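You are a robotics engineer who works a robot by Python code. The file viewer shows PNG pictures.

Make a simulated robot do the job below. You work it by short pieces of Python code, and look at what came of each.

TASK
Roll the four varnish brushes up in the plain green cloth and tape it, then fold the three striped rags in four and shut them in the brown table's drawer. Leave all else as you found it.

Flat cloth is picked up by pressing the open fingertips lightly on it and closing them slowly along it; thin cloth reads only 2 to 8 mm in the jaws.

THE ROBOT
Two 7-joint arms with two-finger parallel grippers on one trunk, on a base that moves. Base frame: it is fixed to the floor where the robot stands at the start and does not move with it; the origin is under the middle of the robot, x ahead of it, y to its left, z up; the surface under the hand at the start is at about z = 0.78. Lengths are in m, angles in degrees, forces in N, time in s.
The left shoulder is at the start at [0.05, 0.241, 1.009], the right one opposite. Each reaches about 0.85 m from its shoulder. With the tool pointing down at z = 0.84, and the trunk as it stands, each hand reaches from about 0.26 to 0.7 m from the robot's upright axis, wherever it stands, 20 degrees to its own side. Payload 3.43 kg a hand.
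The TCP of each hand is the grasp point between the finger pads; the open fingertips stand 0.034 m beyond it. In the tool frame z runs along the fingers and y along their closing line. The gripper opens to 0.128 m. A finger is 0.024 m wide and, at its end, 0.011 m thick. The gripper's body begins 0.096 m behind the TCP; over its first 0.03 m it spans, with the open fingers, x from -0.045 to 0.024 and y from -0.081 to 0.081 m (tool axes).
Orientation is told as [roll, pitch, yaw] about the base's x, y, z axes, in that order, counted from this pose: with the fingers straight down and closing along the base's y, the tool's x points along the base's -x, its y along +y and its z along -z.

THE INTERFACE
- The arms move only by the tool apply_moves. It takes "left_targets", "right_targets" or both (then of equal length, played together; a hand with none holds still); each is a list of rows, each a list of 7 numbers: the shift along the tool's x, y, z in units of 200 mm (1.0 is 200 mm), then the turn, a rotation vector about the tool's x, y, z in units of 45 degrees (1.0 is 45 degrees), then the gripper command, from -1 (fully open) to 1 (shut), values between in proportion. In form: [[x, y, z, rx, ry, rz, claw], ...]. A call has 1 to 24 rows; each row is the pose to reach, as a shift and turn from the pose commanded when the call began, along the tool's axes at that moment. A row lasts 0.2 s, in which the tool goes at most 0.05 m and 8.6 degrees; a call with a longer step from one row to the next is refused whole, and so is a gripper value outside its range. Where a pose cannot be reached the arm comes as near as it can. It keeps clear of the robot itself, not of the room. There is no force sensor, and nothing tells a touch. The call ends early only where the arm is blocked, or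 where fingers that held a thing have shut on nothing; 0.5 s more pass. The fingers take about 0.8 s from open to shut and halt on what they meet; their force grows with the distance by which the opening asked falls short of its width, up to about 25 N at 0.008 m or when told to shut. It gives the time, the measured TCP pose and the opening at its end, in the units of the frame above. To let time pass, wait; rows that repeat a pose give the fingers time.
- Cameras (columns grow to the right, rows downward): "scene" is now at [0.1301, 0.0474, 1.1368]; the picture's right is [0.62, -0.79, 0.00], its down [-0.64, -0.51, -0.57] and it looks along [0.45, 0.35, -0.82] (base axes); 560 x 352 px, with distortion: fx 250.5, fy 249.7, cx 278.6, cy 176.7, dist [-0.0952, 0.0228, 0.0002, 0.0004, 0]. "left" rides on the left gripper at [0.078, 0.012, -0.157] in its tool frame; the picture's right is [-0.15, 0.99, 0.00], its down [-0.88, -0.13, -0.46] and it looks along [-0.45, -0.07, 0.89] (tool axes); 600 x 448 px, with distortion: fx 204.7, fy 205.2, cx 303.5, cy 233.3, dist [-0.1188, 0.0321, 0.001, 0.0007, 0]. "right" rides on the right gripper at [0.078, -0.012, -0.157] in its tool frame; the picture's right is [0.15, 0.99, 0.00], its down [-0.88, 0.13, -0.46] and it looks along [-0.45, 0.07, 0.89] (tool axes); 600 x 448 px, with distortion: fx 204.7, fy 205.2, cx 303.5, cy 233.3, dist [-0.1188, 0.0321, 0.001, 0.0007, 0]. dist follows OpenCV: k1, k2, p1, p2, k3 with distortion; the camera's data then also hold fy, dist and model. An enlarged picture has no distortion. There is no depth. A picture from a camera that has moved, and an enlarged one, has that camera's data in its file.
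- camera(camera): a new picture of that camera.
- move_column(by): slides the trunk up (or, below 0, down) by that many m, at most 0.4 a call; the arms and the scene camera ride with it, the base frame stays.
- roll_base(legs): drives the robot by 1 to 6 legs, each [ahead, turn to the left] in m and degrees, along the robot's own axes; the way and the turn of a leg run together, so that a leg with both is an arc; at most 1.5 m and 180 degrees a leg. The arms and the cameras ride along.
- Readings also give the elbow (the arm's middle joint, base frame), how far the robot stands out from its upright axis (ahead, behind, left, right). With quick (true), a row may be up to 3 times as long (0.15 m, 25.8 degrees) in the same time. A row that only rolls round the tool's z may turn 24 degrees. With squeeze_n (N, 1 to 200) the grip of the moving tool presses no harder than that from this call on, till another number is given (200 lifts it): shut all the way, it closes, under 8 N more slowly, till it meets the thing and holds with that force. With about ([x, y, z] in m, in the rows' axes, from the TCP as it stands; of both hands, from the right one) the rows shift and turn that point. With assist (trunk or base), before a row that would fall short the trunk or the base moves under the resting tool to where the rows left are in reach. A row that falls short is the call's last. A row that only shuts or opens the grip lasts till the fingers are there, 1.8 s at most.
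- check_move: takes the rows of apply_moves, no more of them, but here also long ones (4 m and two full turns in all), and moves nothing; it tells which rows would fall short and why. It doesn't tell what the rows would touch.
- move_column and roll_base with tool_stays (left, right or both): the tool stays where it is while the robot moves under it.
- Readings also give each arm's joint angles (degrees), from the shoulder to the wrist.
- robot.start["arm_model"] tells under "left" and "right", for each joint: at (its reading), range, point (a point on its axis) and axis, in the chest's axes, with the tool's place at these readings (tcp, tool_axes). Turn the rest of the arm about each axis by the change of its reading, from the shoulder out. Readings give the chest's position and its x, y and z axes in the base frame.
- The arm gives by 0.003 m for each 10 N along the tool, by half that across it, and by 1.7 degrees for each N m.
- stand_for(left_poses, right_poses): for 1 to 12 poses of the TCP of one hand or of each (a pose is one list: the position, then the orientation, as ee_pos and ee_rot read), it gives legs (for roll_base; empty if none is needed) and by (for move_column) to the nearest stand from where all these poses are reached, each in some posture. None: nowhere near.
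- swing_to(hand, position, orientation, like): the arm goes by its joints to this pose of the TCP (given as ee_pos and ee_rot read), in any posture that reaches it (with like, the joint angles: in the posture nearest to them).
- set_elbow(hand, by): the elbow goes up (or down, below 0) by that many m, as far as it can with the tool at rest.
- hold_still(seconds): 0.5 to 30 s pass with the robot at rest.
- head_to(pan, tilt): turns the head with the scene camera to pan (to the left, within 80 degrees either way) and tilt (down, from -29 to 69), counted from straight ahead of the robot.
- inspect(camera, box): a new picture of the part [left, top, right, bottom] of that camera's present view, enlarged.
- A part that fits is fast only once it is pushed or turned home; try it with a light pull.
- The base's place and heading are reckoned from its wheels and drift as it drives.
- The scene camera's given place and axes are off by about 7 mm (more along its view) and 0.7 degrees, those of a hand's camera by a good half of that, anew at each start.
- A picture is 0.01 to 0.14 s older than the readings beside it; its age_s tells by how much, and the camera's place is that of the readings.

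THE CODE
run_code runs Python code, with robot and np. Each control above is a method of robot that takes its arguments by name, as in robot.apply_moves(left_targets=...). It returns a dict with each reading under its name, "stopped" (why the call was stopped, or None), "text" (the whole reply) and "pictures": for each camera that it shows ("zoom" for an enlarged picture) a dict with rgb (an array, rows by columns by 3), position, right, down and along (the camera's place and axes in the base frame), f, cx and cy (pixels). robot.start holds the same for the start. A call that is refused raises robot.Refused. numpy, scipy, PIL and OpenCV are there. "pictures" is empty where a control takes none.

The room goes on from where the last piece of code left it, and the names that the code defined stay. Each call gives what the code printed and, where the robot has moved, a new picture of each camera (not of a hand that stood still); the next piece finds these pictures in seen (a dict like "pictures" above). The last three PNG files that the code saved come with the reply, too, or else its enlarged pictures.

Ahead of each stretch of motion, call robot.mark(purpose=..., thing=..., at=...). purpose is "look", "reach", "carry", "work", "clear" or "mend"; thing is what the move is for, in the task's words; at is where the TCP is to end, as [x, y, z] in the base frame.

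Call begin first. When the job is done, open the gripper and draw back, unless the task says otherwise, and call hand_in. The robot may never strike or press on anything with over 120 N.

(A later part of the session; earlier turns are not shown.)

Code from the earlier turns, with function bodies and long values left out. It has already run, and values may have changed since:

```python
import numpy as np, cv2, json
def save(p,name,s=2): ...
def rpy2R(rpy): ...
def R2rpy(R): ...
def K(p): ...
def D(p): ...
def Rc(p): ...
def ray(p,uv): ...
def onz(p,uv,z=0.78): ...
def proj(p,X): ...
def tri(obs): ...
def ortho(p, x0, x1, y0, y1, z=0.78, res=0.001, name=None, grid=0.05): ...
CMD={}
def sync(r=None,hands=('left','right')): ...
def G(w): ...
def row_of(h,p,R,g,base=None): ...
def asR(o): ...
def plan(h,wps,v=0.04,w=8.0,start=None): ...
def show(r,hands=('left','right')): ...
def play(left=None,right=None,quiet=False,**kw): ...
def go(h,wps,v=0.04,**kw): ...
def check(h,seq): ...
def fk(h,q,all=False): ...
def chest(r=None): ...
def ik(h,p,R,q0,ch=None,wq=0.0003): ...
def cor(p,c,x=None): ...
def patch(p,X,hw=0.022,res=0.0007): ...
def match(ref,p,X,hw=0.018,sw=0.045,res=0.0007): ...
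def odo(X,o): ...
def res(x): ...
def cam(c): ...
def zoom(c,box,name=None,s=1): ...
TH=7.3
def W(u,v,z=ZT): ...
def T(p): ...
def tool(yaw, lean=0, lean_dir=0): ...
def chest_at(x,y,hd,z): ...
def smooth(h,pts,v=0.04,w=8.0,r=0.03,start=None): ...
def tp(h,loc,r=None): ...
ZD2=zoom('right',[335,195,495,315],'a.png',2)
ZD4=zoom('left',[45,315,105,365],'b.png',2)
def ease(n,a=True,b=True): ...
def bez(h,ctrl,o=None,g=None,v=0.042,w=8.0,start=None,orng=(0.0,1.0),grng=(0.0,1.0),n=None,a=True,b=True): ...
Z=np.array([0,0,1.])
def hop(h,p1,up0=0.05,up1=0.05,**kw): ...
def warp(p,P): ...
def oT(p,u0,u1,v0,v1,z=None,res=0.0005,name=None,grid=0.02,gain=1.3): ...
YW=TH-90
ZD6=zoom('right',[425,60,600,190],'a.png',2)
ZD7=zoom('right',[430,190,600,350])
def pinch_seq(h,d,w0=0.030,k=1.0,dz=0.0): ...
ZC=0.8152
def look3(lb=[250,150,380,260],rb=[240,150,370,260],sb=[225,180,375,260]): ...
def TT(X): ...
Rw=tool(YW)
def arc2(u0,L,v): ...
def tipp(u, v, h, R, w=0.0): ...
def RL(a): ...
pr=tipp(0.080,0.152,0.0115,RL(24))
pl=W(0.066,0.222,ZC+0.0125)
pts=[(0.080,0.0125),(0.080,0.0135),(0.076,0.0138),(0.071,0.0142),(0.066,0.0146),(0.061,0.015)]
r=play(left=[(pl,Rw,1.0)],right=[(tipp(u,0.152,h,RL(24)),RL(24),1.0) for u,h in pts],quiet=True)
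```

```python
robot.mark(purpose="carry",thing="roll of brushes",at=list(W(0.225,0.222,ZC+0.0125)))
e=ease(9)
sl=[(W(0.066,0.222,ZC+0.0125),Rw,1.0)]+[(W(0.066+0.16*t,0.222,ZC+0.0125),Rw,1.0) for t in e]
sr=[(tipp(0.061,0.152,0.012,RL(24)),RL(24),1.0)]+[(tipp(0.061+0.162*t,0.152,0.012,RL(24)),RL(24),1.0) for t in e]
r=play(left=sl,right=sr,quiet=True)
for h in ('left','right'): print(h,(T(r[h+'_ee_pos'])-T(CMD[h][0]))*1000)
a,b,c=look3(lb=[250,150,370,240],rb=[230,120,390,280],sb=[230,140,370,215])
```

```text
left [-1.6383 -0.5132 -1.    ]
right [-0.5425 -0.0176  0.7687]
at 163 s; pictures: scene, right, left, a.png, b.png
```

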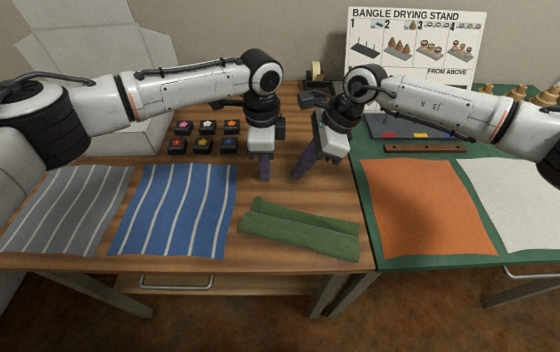

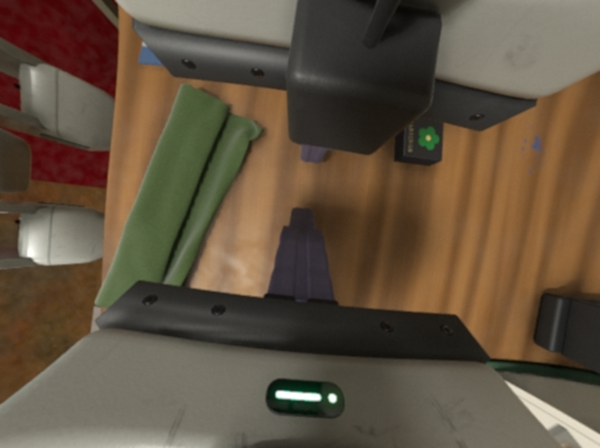

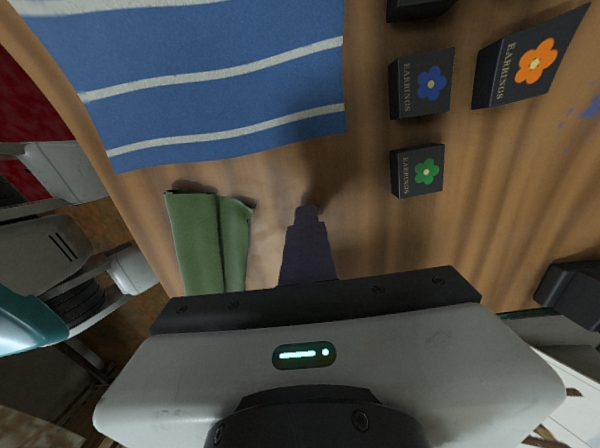

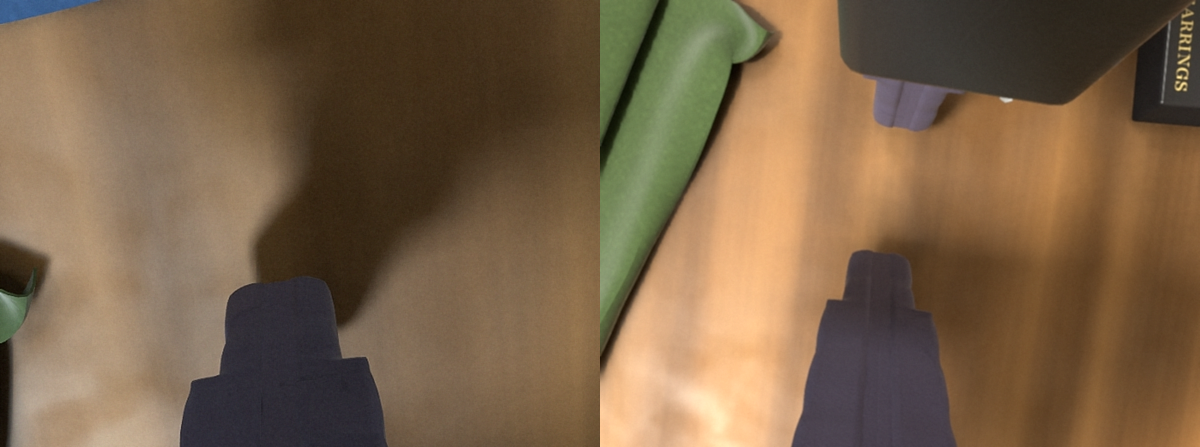

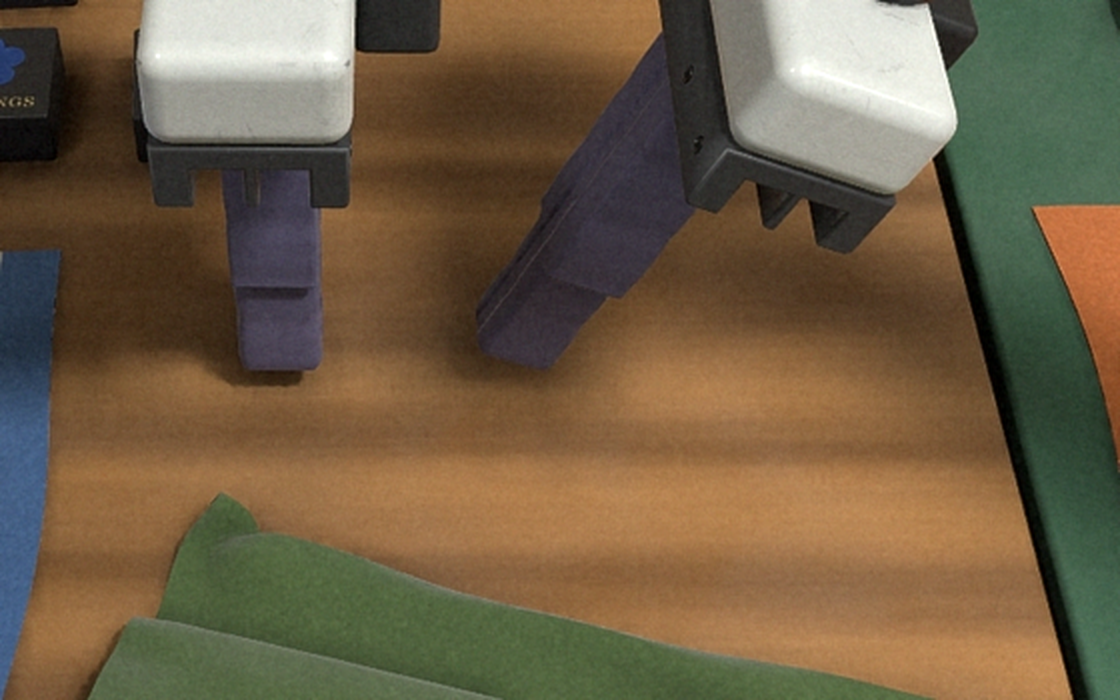

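```python
c=zoom('scene',[228,185,372,275]); save(np.clip(c['rgb']*1.4,0,255).astype(np.uint8),'a.png',2)
d=zoom('right',[85,70,285,320]); oT(d,-0.02,0.19,-0.02,0.31,z=0.79,res=0.0003,grid=0.01,name='b.png')
e_=zoom('left',[150,170,270,260]); save(np.clip(e_['rgb']*1.7,0,255).astype(np.uint8),'c.png',2)
```

```text
at 163 s; pictures: a.png, b.png, c.png
```

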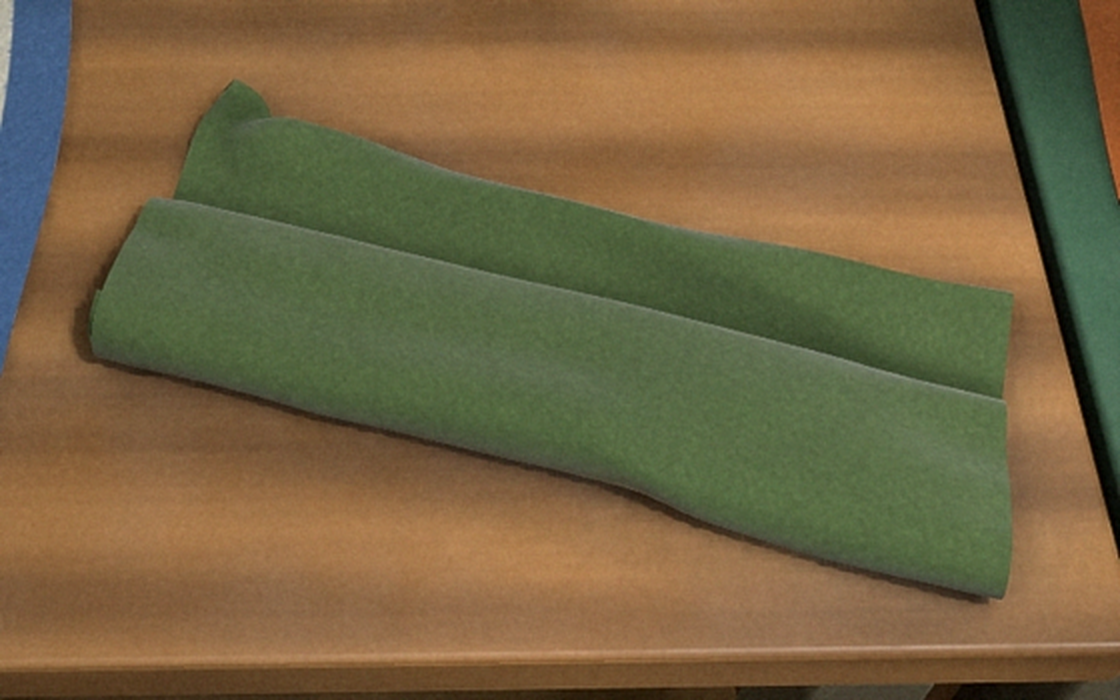

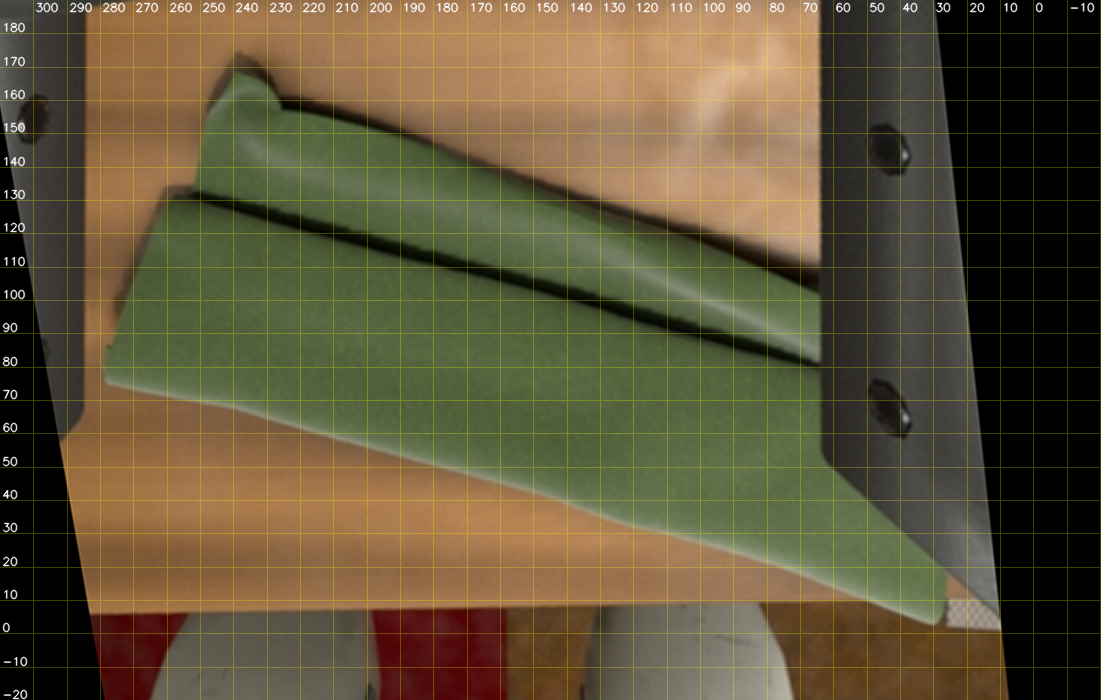

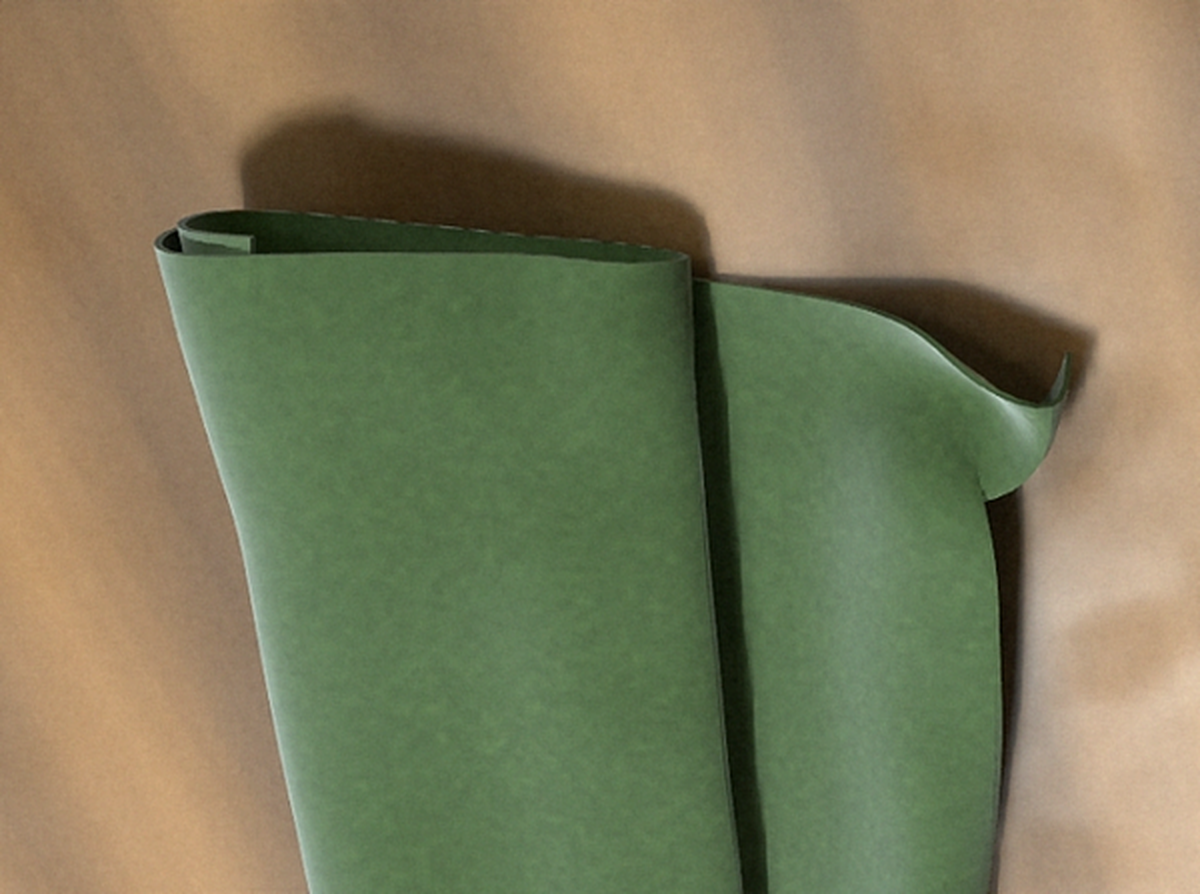

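```python
robot.mark(purpose="mend",thing="roll of brushes",at=list(W(0.071,0.146,ZC+0.003)))
RB=tool(YW,55,TH-90)
pB=tipp(0.155,0.335,0.07,RB)
sl=bez('left',[CMD['left'][0]+Z*0.07,pB+Z*0.02,pB],o=RB,g=G(0.10),v=0.035,orng=(0.2,1),grng=(0.3,1))
RA=tool(YW-15.8)
sr=bez('right',[CMD['right'][0]+Z*0.05,W(0.071,0.146,ZC+0.075),W(0.071,0.146,ZC+0.036)],o=RA,g=G(0.068),v=0.03,orng=(0.3,1),grng=(0.2,0.9),n=len(sl))
check('left',sl); check('right',sr)
r=play(left=sl,right=sr)
Pr=cam('right'); oT(Pr,-0.02,0.19,-0.02,0.31,z=0.79,res=0.0003,grid=0.01,name='a.png')
```

```text
CHECK left every row is in reach
CHECK right every row is in reach
t=165.4 stopped=None
 left pos [0.5479, 0.2251, 0.8792] rot [0.1, -54.7, -82.9] open 0.1001 joints [57.9, 60.9, -68.5, 93.3, 127.6, -61.8, -76.9] elbow [0.242, 0.515, 1.053]
 right pos [0.4929, -0.0016, 0.8514] rot [0.0, 0.1, -98.6] open 0.0683 joints [90.6, 21.5, -99.6, 108.8, -92.5, 80.8, 13.2] elbow [0.497, -0.299, 1.136]
at 165 s; pictures: scene, right, left, a.png
```

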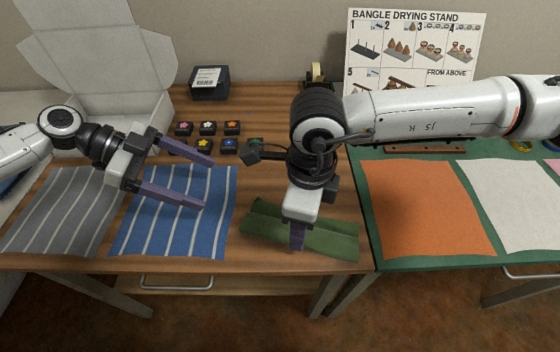

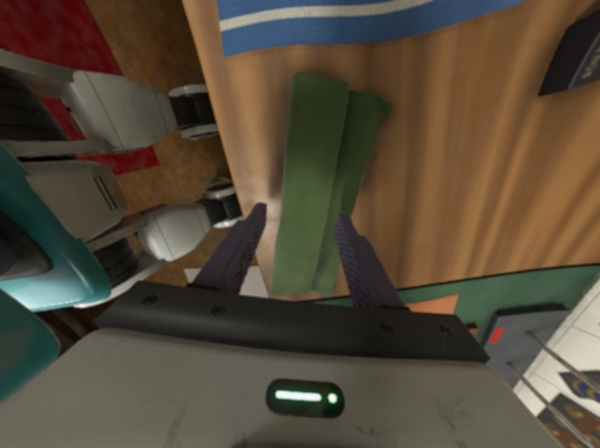

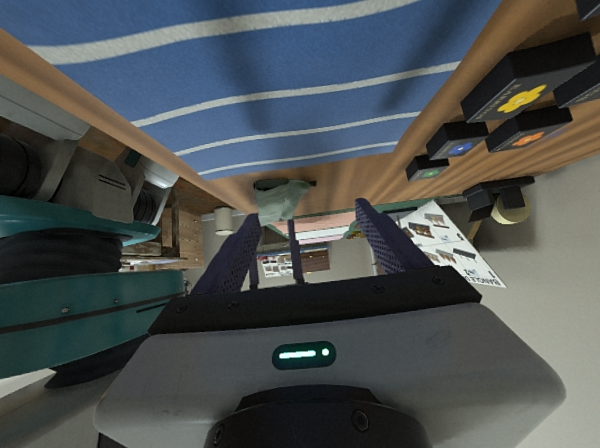

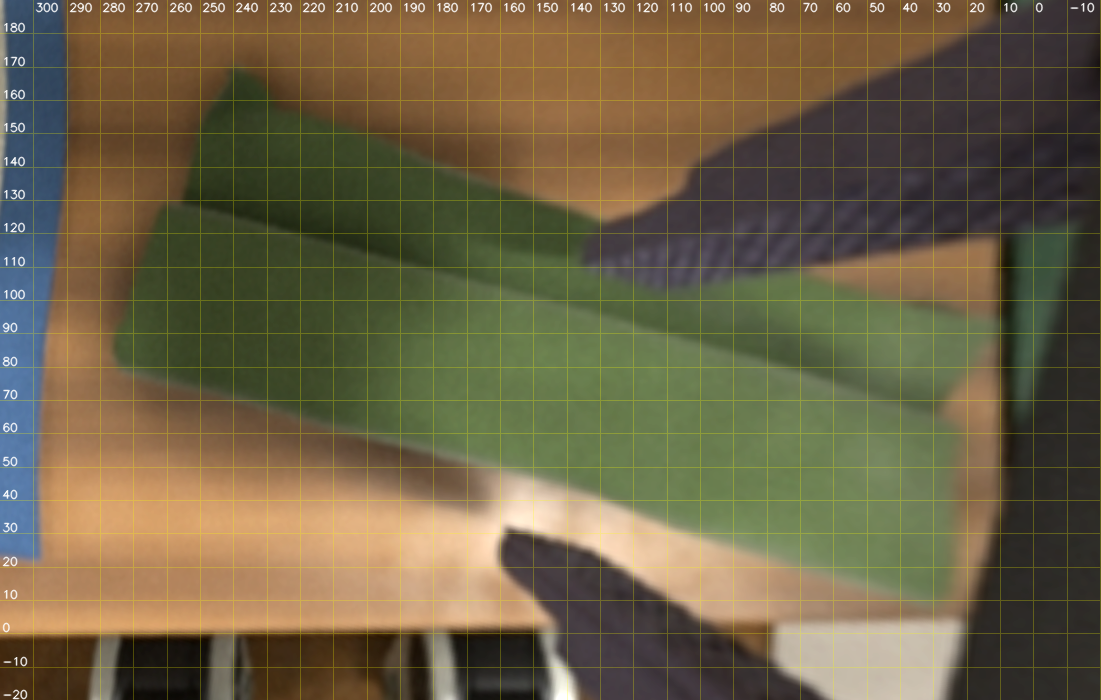

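```python
e_=zoom('left',[240,165,330,232]); save(np.clip(e_['rgb'][::-1,::-1]*1.8,0,255).astype(np.uint8),'a.png',2)
r=go('right',[dict(p=W(0.071,0.146,ZC+0.012),g=G(0.062),v=0.012),dict(p=W(0.071,0.146,ZC+0.0028),v=0.005)],quiet=True); print(T(r['right_ee_pos']))
r=go('right',[dict(g=G(0.040),n=6),dict(n=2)],squeeze_n=4)
b=zoom('right',[200,50,440,310]); save(np.clip(b['rgb']*1.5,0,255).astype(np.uint8),'b.png',1)
e_=zoom('left',[240,165,330,232]); save(np.clip(e_['rgb'][::-1,::-1]*1.8,0,255).astype(np.uint8),'c.png',1)
```

```text
[0.071  0.1458 0.8182]
t=168.9 stopped=None
 right pos [0.4924, -0.0009, 0.8192] rot [0.0, 0.0, -98.6] open 0.0398 joints [87.4, 20.8, -102.1, 107.4, -96.3, 78.3, 13.2] elbow [0.497, -0.295, 1.118]
at 169 s; pictures: scene, right, a.png, b.png, c.png
```

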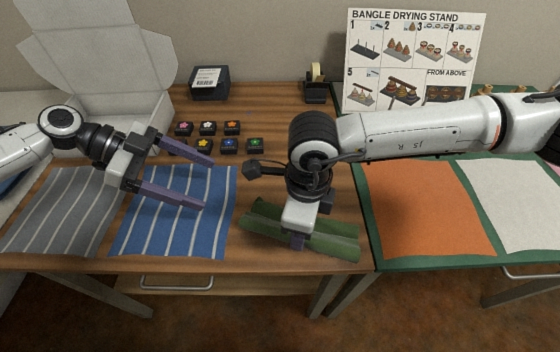

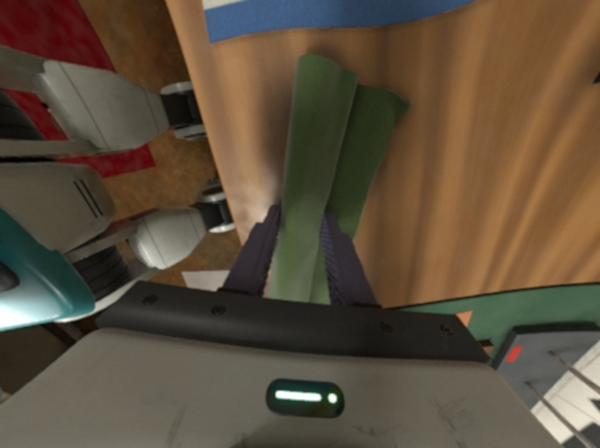

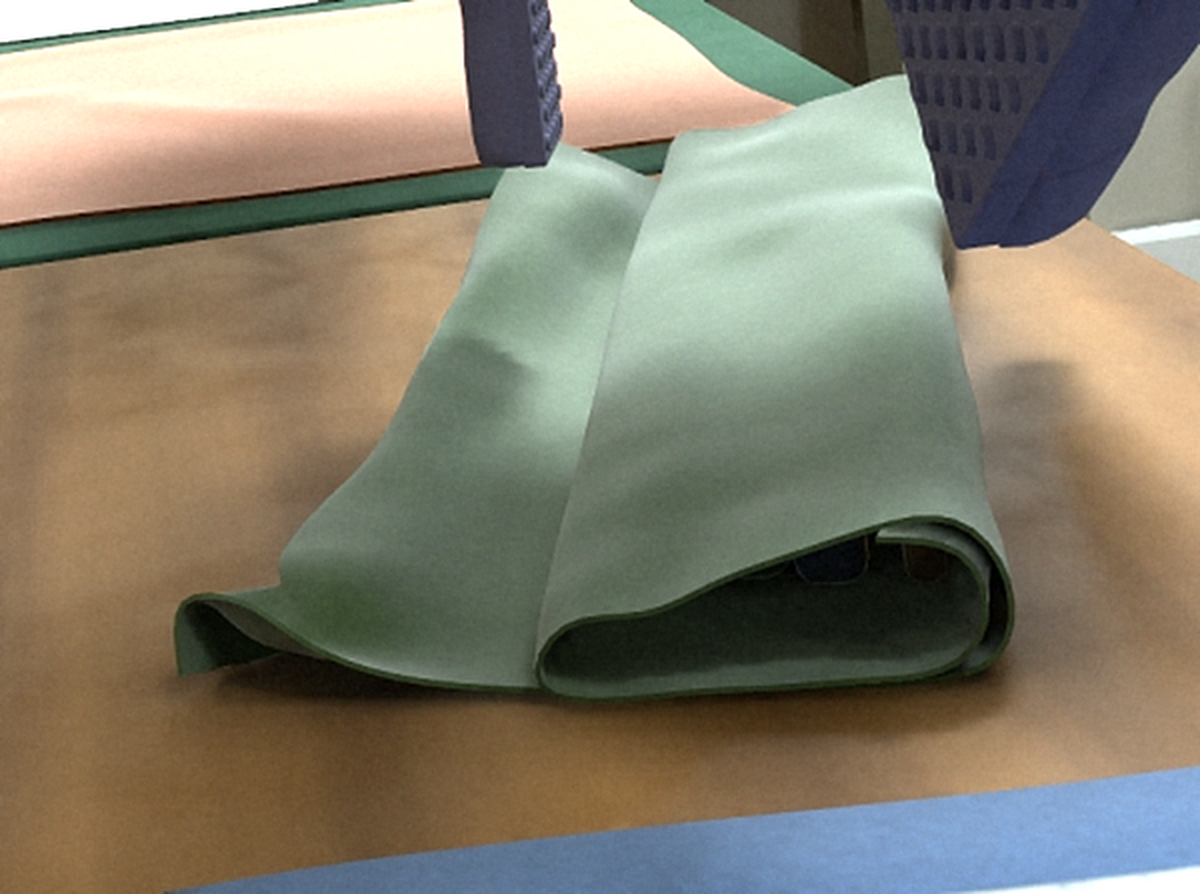

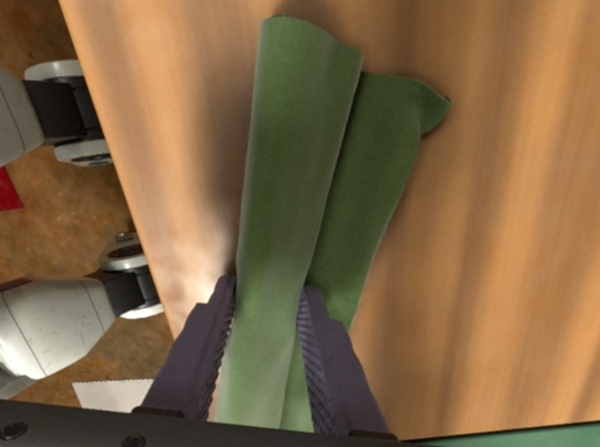

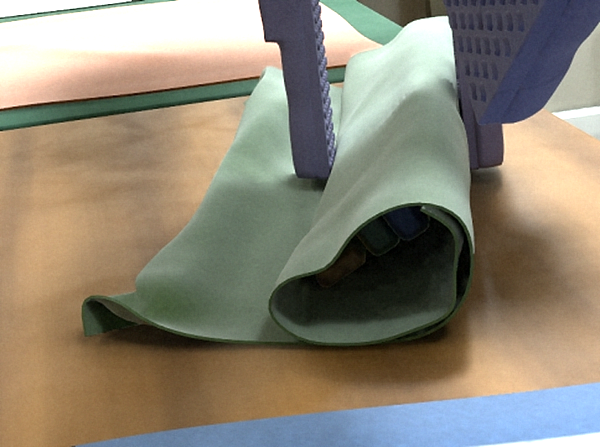

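```python
robot.mark(purpose="mend",thing="roll of brushes",at=list(W(0.158,0.118,ZC+0.003)))
RA2=tool(TH)
s=plan('right',[dict(g=G(0.035),n=1)])
s+=bez('right',[W(0.158,0.135,ZC+0.003),W(0.158,0.118,ZC+0.003)],o=RA2,v=0.02,w=7.5,orng=(0.3,1.0),start=s[-1])
check('right',s)
r=play(right=s)
c=zoom('scene',[235,140,385,275]); save(np.clip(c['rgb']*1.4,0,255).astype(np.uint8),'a.png',2)
Pr=cam('right'); oT(Pr,0.0,0.31,0.03,0.24,z=0.79,res=0.0004,grid=0.01,name='b.png')
e_=zoom('left',[230,165,390,250]); save(np.clip(e_['rgb'][::-1,::-1]*1.8,0,255).astype(np.uint8),'c.png',2)
```

```text
CHECK right every row is in reach
t=175.4 stopped=None
 right pos [0.5828, -0.0179, 0.8195] rot [0.2, 0.1, 7.1] open 0.0393 joints [87.7, 21.6, -101.4, 90.5, -92.2, 77.6, -110.5] elbow [0.496, -0.299, 1.12]
at 175 s; pictures: scene, right, a.png, b.png, c.png
```

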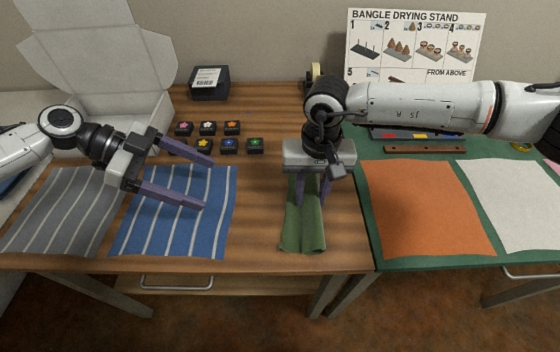

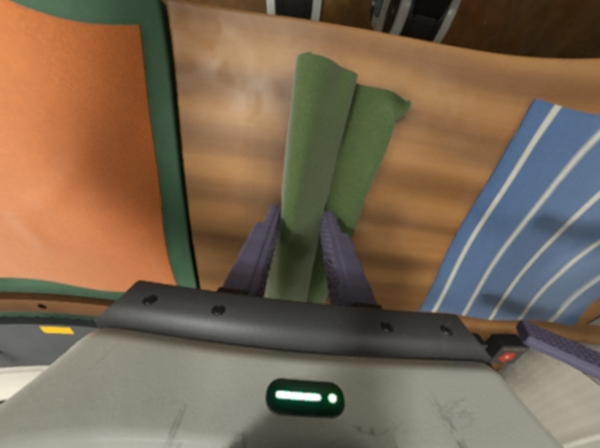

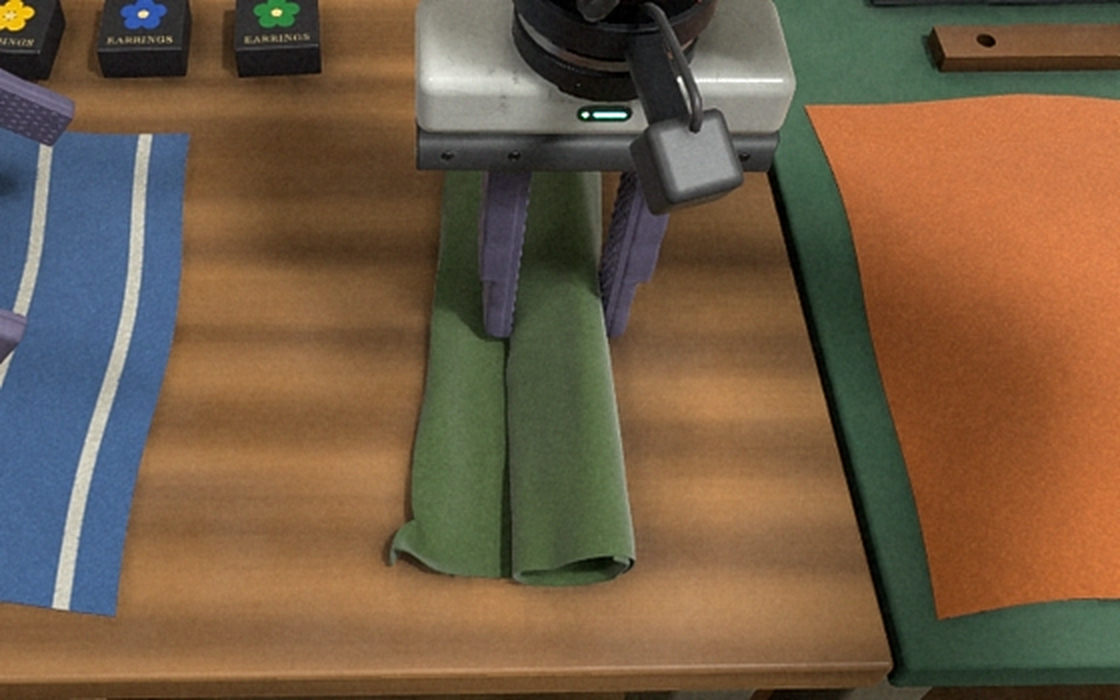

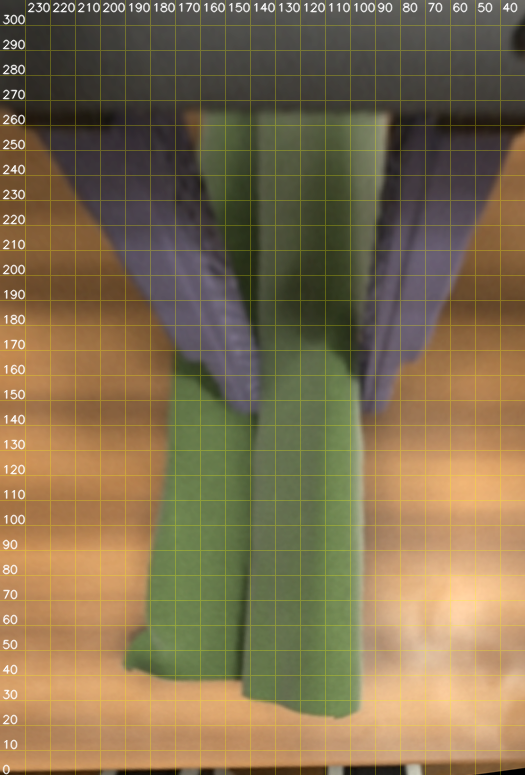

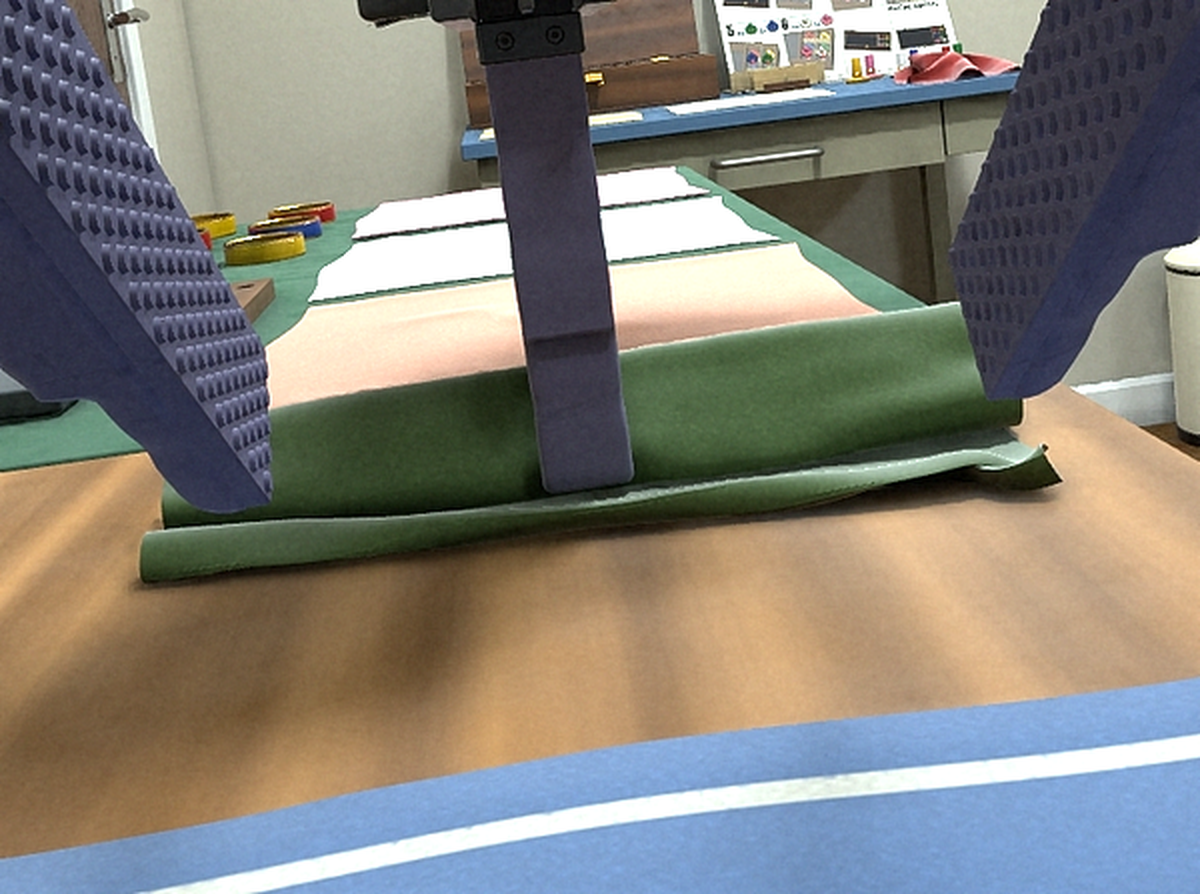

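```python
robot.mark(purpose="reach",thing="green cloth's free edge",at=list(W(0.158,0.166,ZC)))
s=plan('right',[dict(g=G(0.052),n=3),dict(p=W(0.158,0.119,ZC+0.036),v=0.017)])
s+=bez('right',[W(0.158,0.14,ZC+0.05),W(0.158,0.166,ZC+0.045),W(0.158,0.166,ZC+0.028)],g=G(0.026),v=0.02,start=s[-1])
r=play(right=s,squeeze_n=200)
c=zoom('scene',[255,175,355,265]); save(np.clip(c['rgb']*1.4,0,255).astype(np.uint8),'a.png',2)
Pr=zoom('right',[180,40,420,310]); oT(Pr,0.0,0.28,0.06,0.22,z=0.79,res=0.0003,grid=0.01,name='b.png')
e_=zoom('left',[230,165,390,250]); save(np.clip(e_['rgb'][::-1,::-1]*1.8,0,255).astype(np.uint8),'c.png',2)
```

```text
t=178.2 stopped=None
 right pos [0.5764, 0.0307, 0.8434] rot [-0.3, 0.1, 7.2] open 0.0265 joints [90.8, 13.3, -100.5, 85.6, -88.4, 80.0, -108.0] elbow [0.502, -0.255, 1.132]
at 178 s; pictures: scene, right, a.png, b.png, c.png
```

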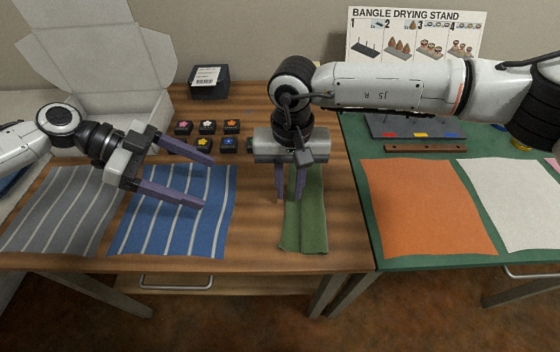

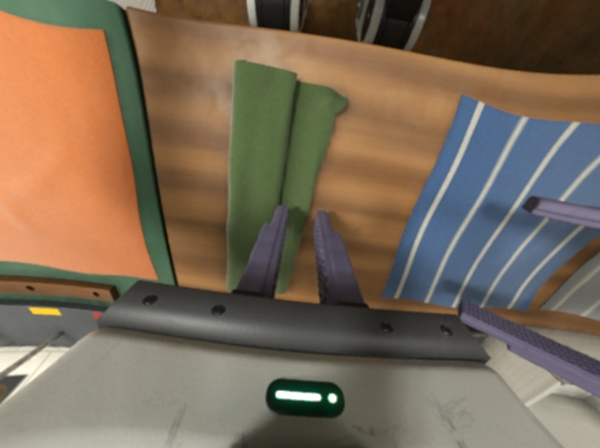

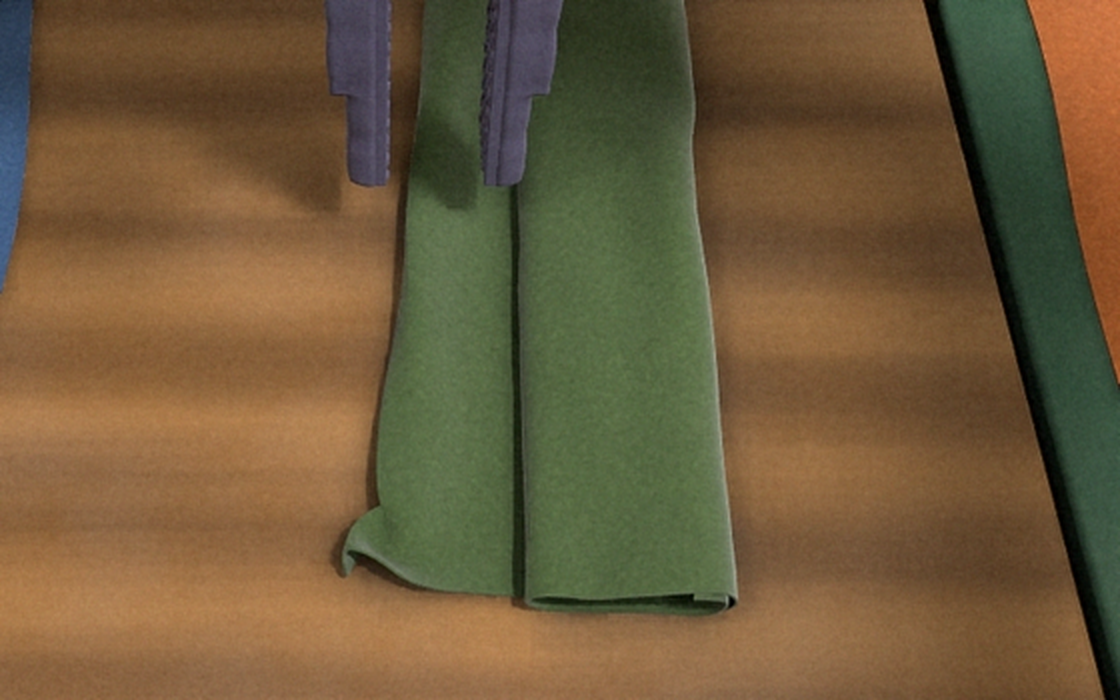

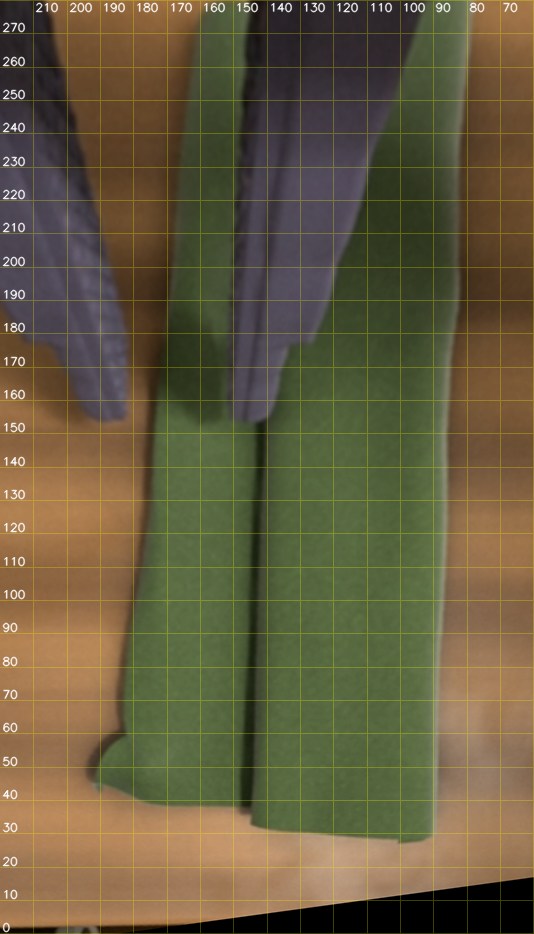

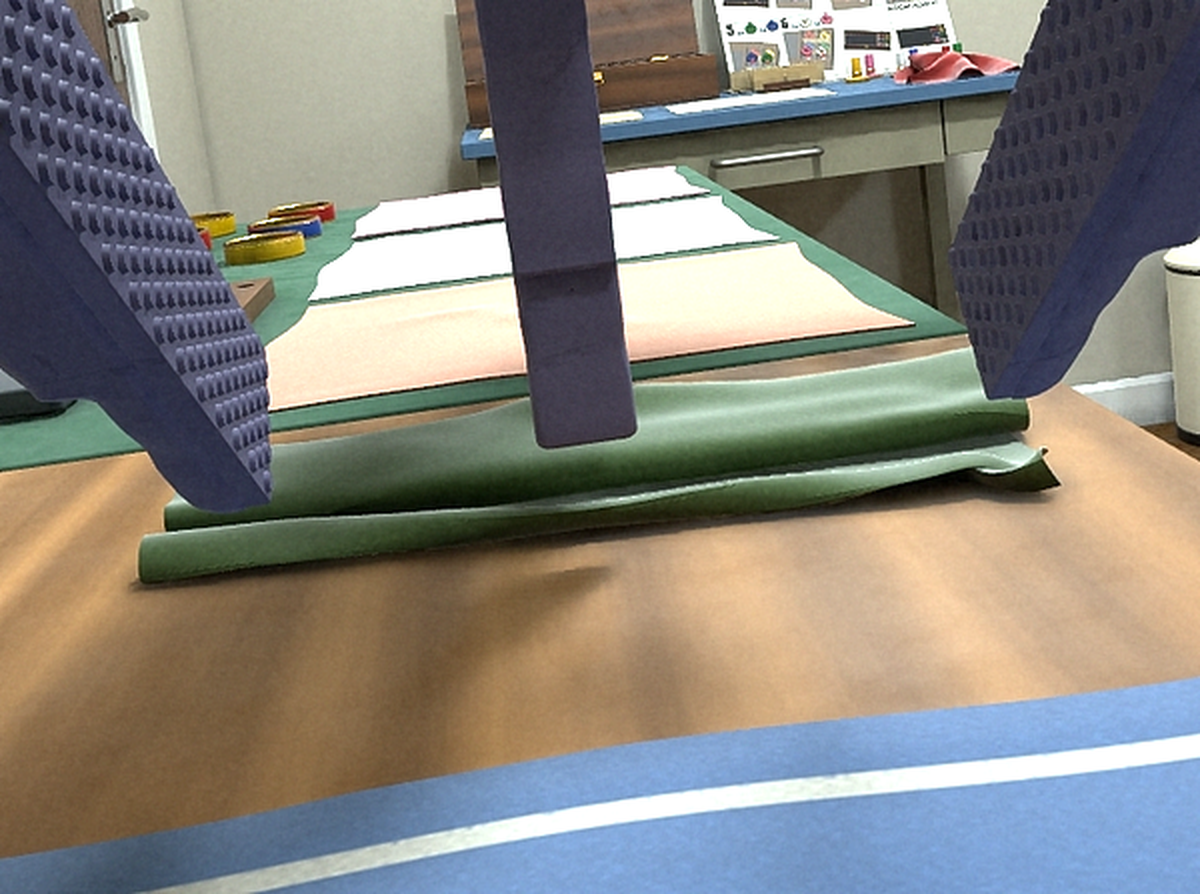

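```python
r=go('right',[dict(p=W(0.158,0.1645,ZC+0.010),v=0.01),dict(p=W(0.158,0.1645,ZC+0.0015),v=0.005)],quiet=True); print(T(r['right_ee_pos']))
robot.mark(purpose="work",thing="green cloth's free edge",at=list(W(0.158,0.151,ZC+0.014)))
st=[(0.0225,0.0015),(0.0185,0.003),(0.0145,0.0065),(0.0105,0.010),(0.006,0.0125),(0.0,0.0135),(0.0,0.0135)]
s=[(W(0.158,0.1505+max(w_,0.002)/2,ZC+h),RA2,G(w_)) for w_,h in st]
r=play(right=s); print(T(r['right_ee_pos']))
def look4(sb=[255,175,355,265],lb=[230,165,390,250],rb=[200,40,400,290]):
    c=zoom('scene',sb); save(np.clip(c['rgb']*1.4,0,255).astype(np.uint8),'a.png',2)
    b=zoom('right',rb); save(np.clip(b['rgb']*1.4,0,255).astype(np.uint8),'b.png',2)
    e_=zoom('left',lb); save(np.clip(e_['rgb'][::-1,::-1]*1.8,0,255).astype(np.uint8),'c.png',2); return c,b,e_
look4();
```

```text
[0.1582 0.1644 0.8165]
t=181.0 stopped=None
 right pos [0.5782, 0.0159, 0.8292] rot [-0.2, 0.0, 7.2] open 0.0076 joints [89.6, 15.7, -101.4, 87.2, -89.9, 78.6, -108.6] elbow [0.501, -0.268, 1.125]
[0.158  0.1519 0.8292]
at 181 s; pictures: scene, right, a.png, b.png, c.png
```

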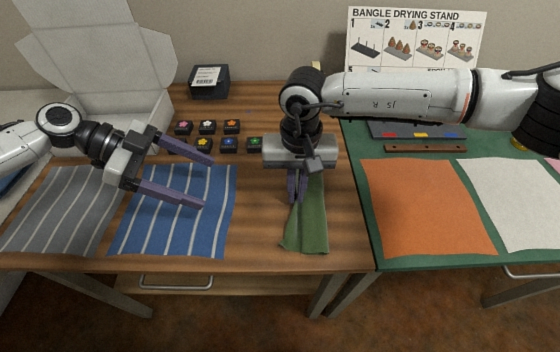

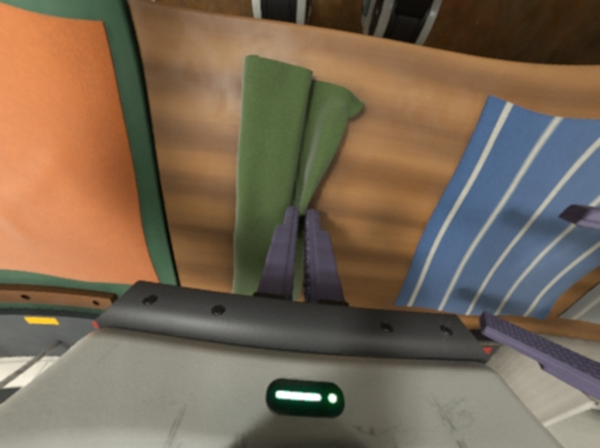

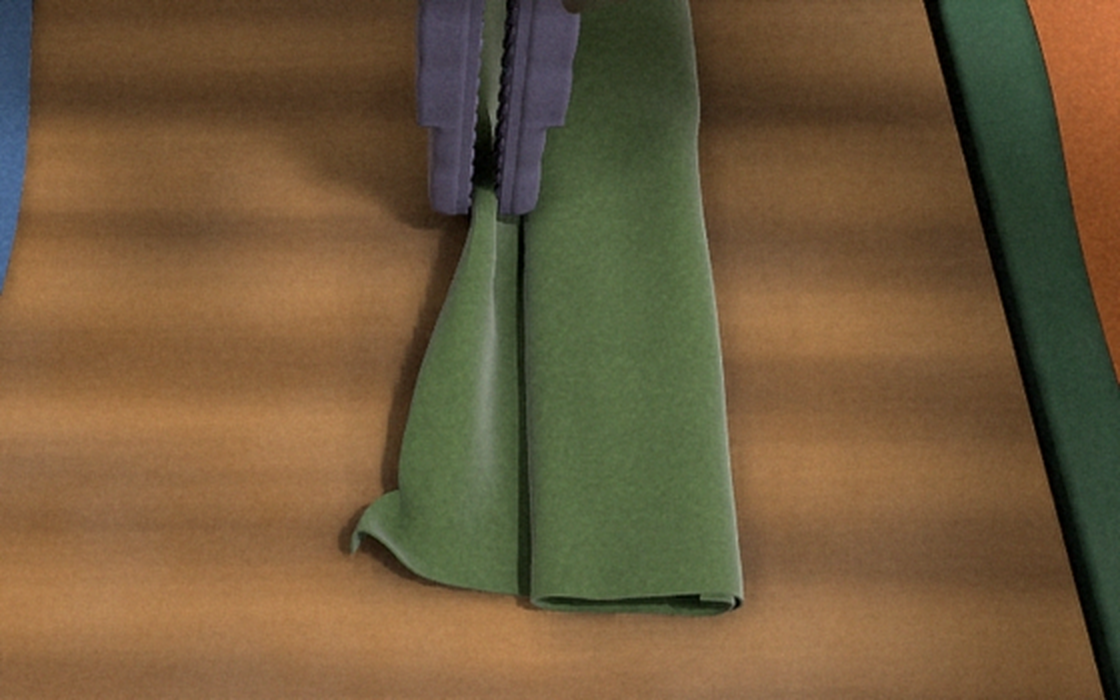

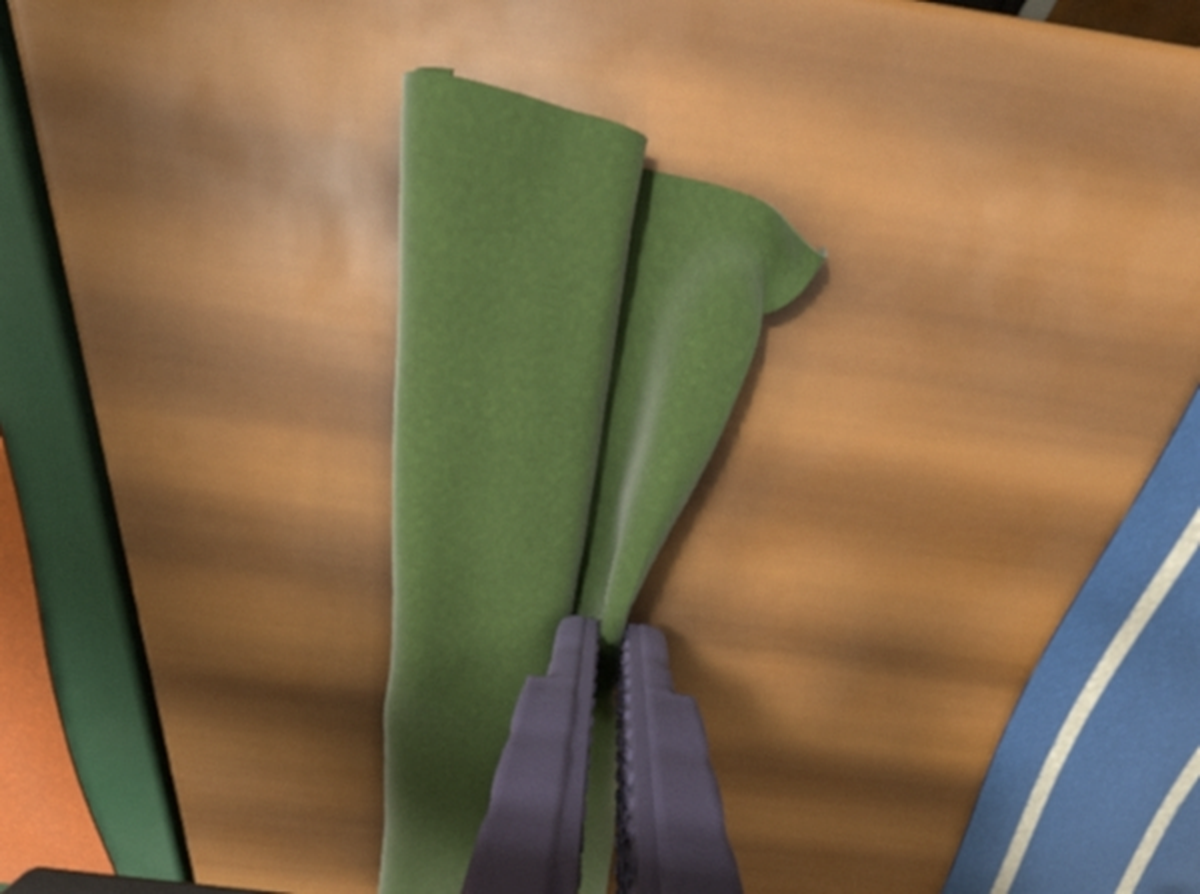

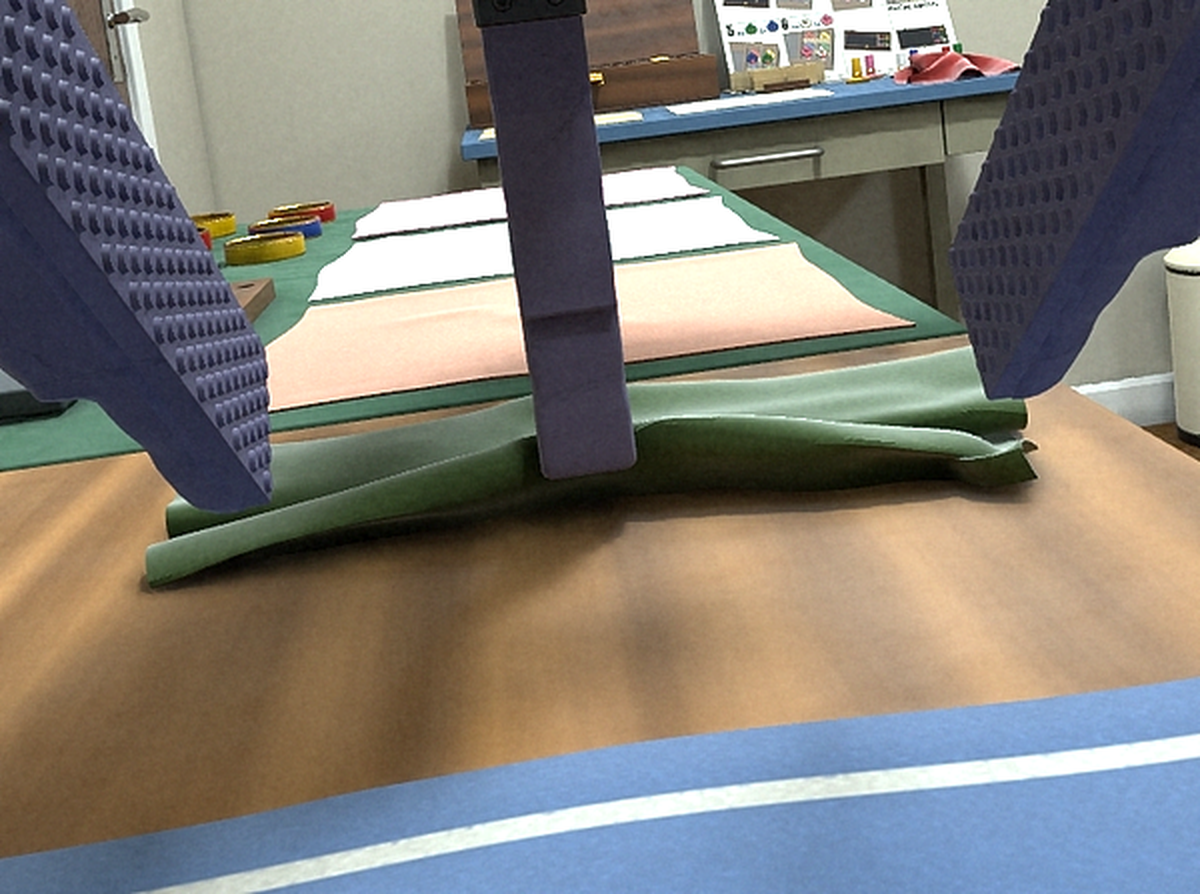

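```python
s=[(W(0.158,v,ZC+h),RA2,1.0) for v,h in [(0.150,0.016),(0.146,0.025),(0.140,0.034),(0.133,0.042),(0.128,0.046)]]
r=play(right=s); print(T(r['right_ee_pos']))
look4(lb=[230,165,390,255]);
```

```text
t=182.4 stopped=None
 right pos [0.5811, -0.0079, 0.8616] rot [-0.1, 0.0, 7.3] open 0.0076 joints [92.7, 20.4, -99.7, 91.1, -87.6, 81.4, -109.7] elbow [0.498, -0.293, 1.142]
[0.1578 0.1279 0.8616]
at 182 s; pictures: scene, right, a.png, b.png, c.png
```

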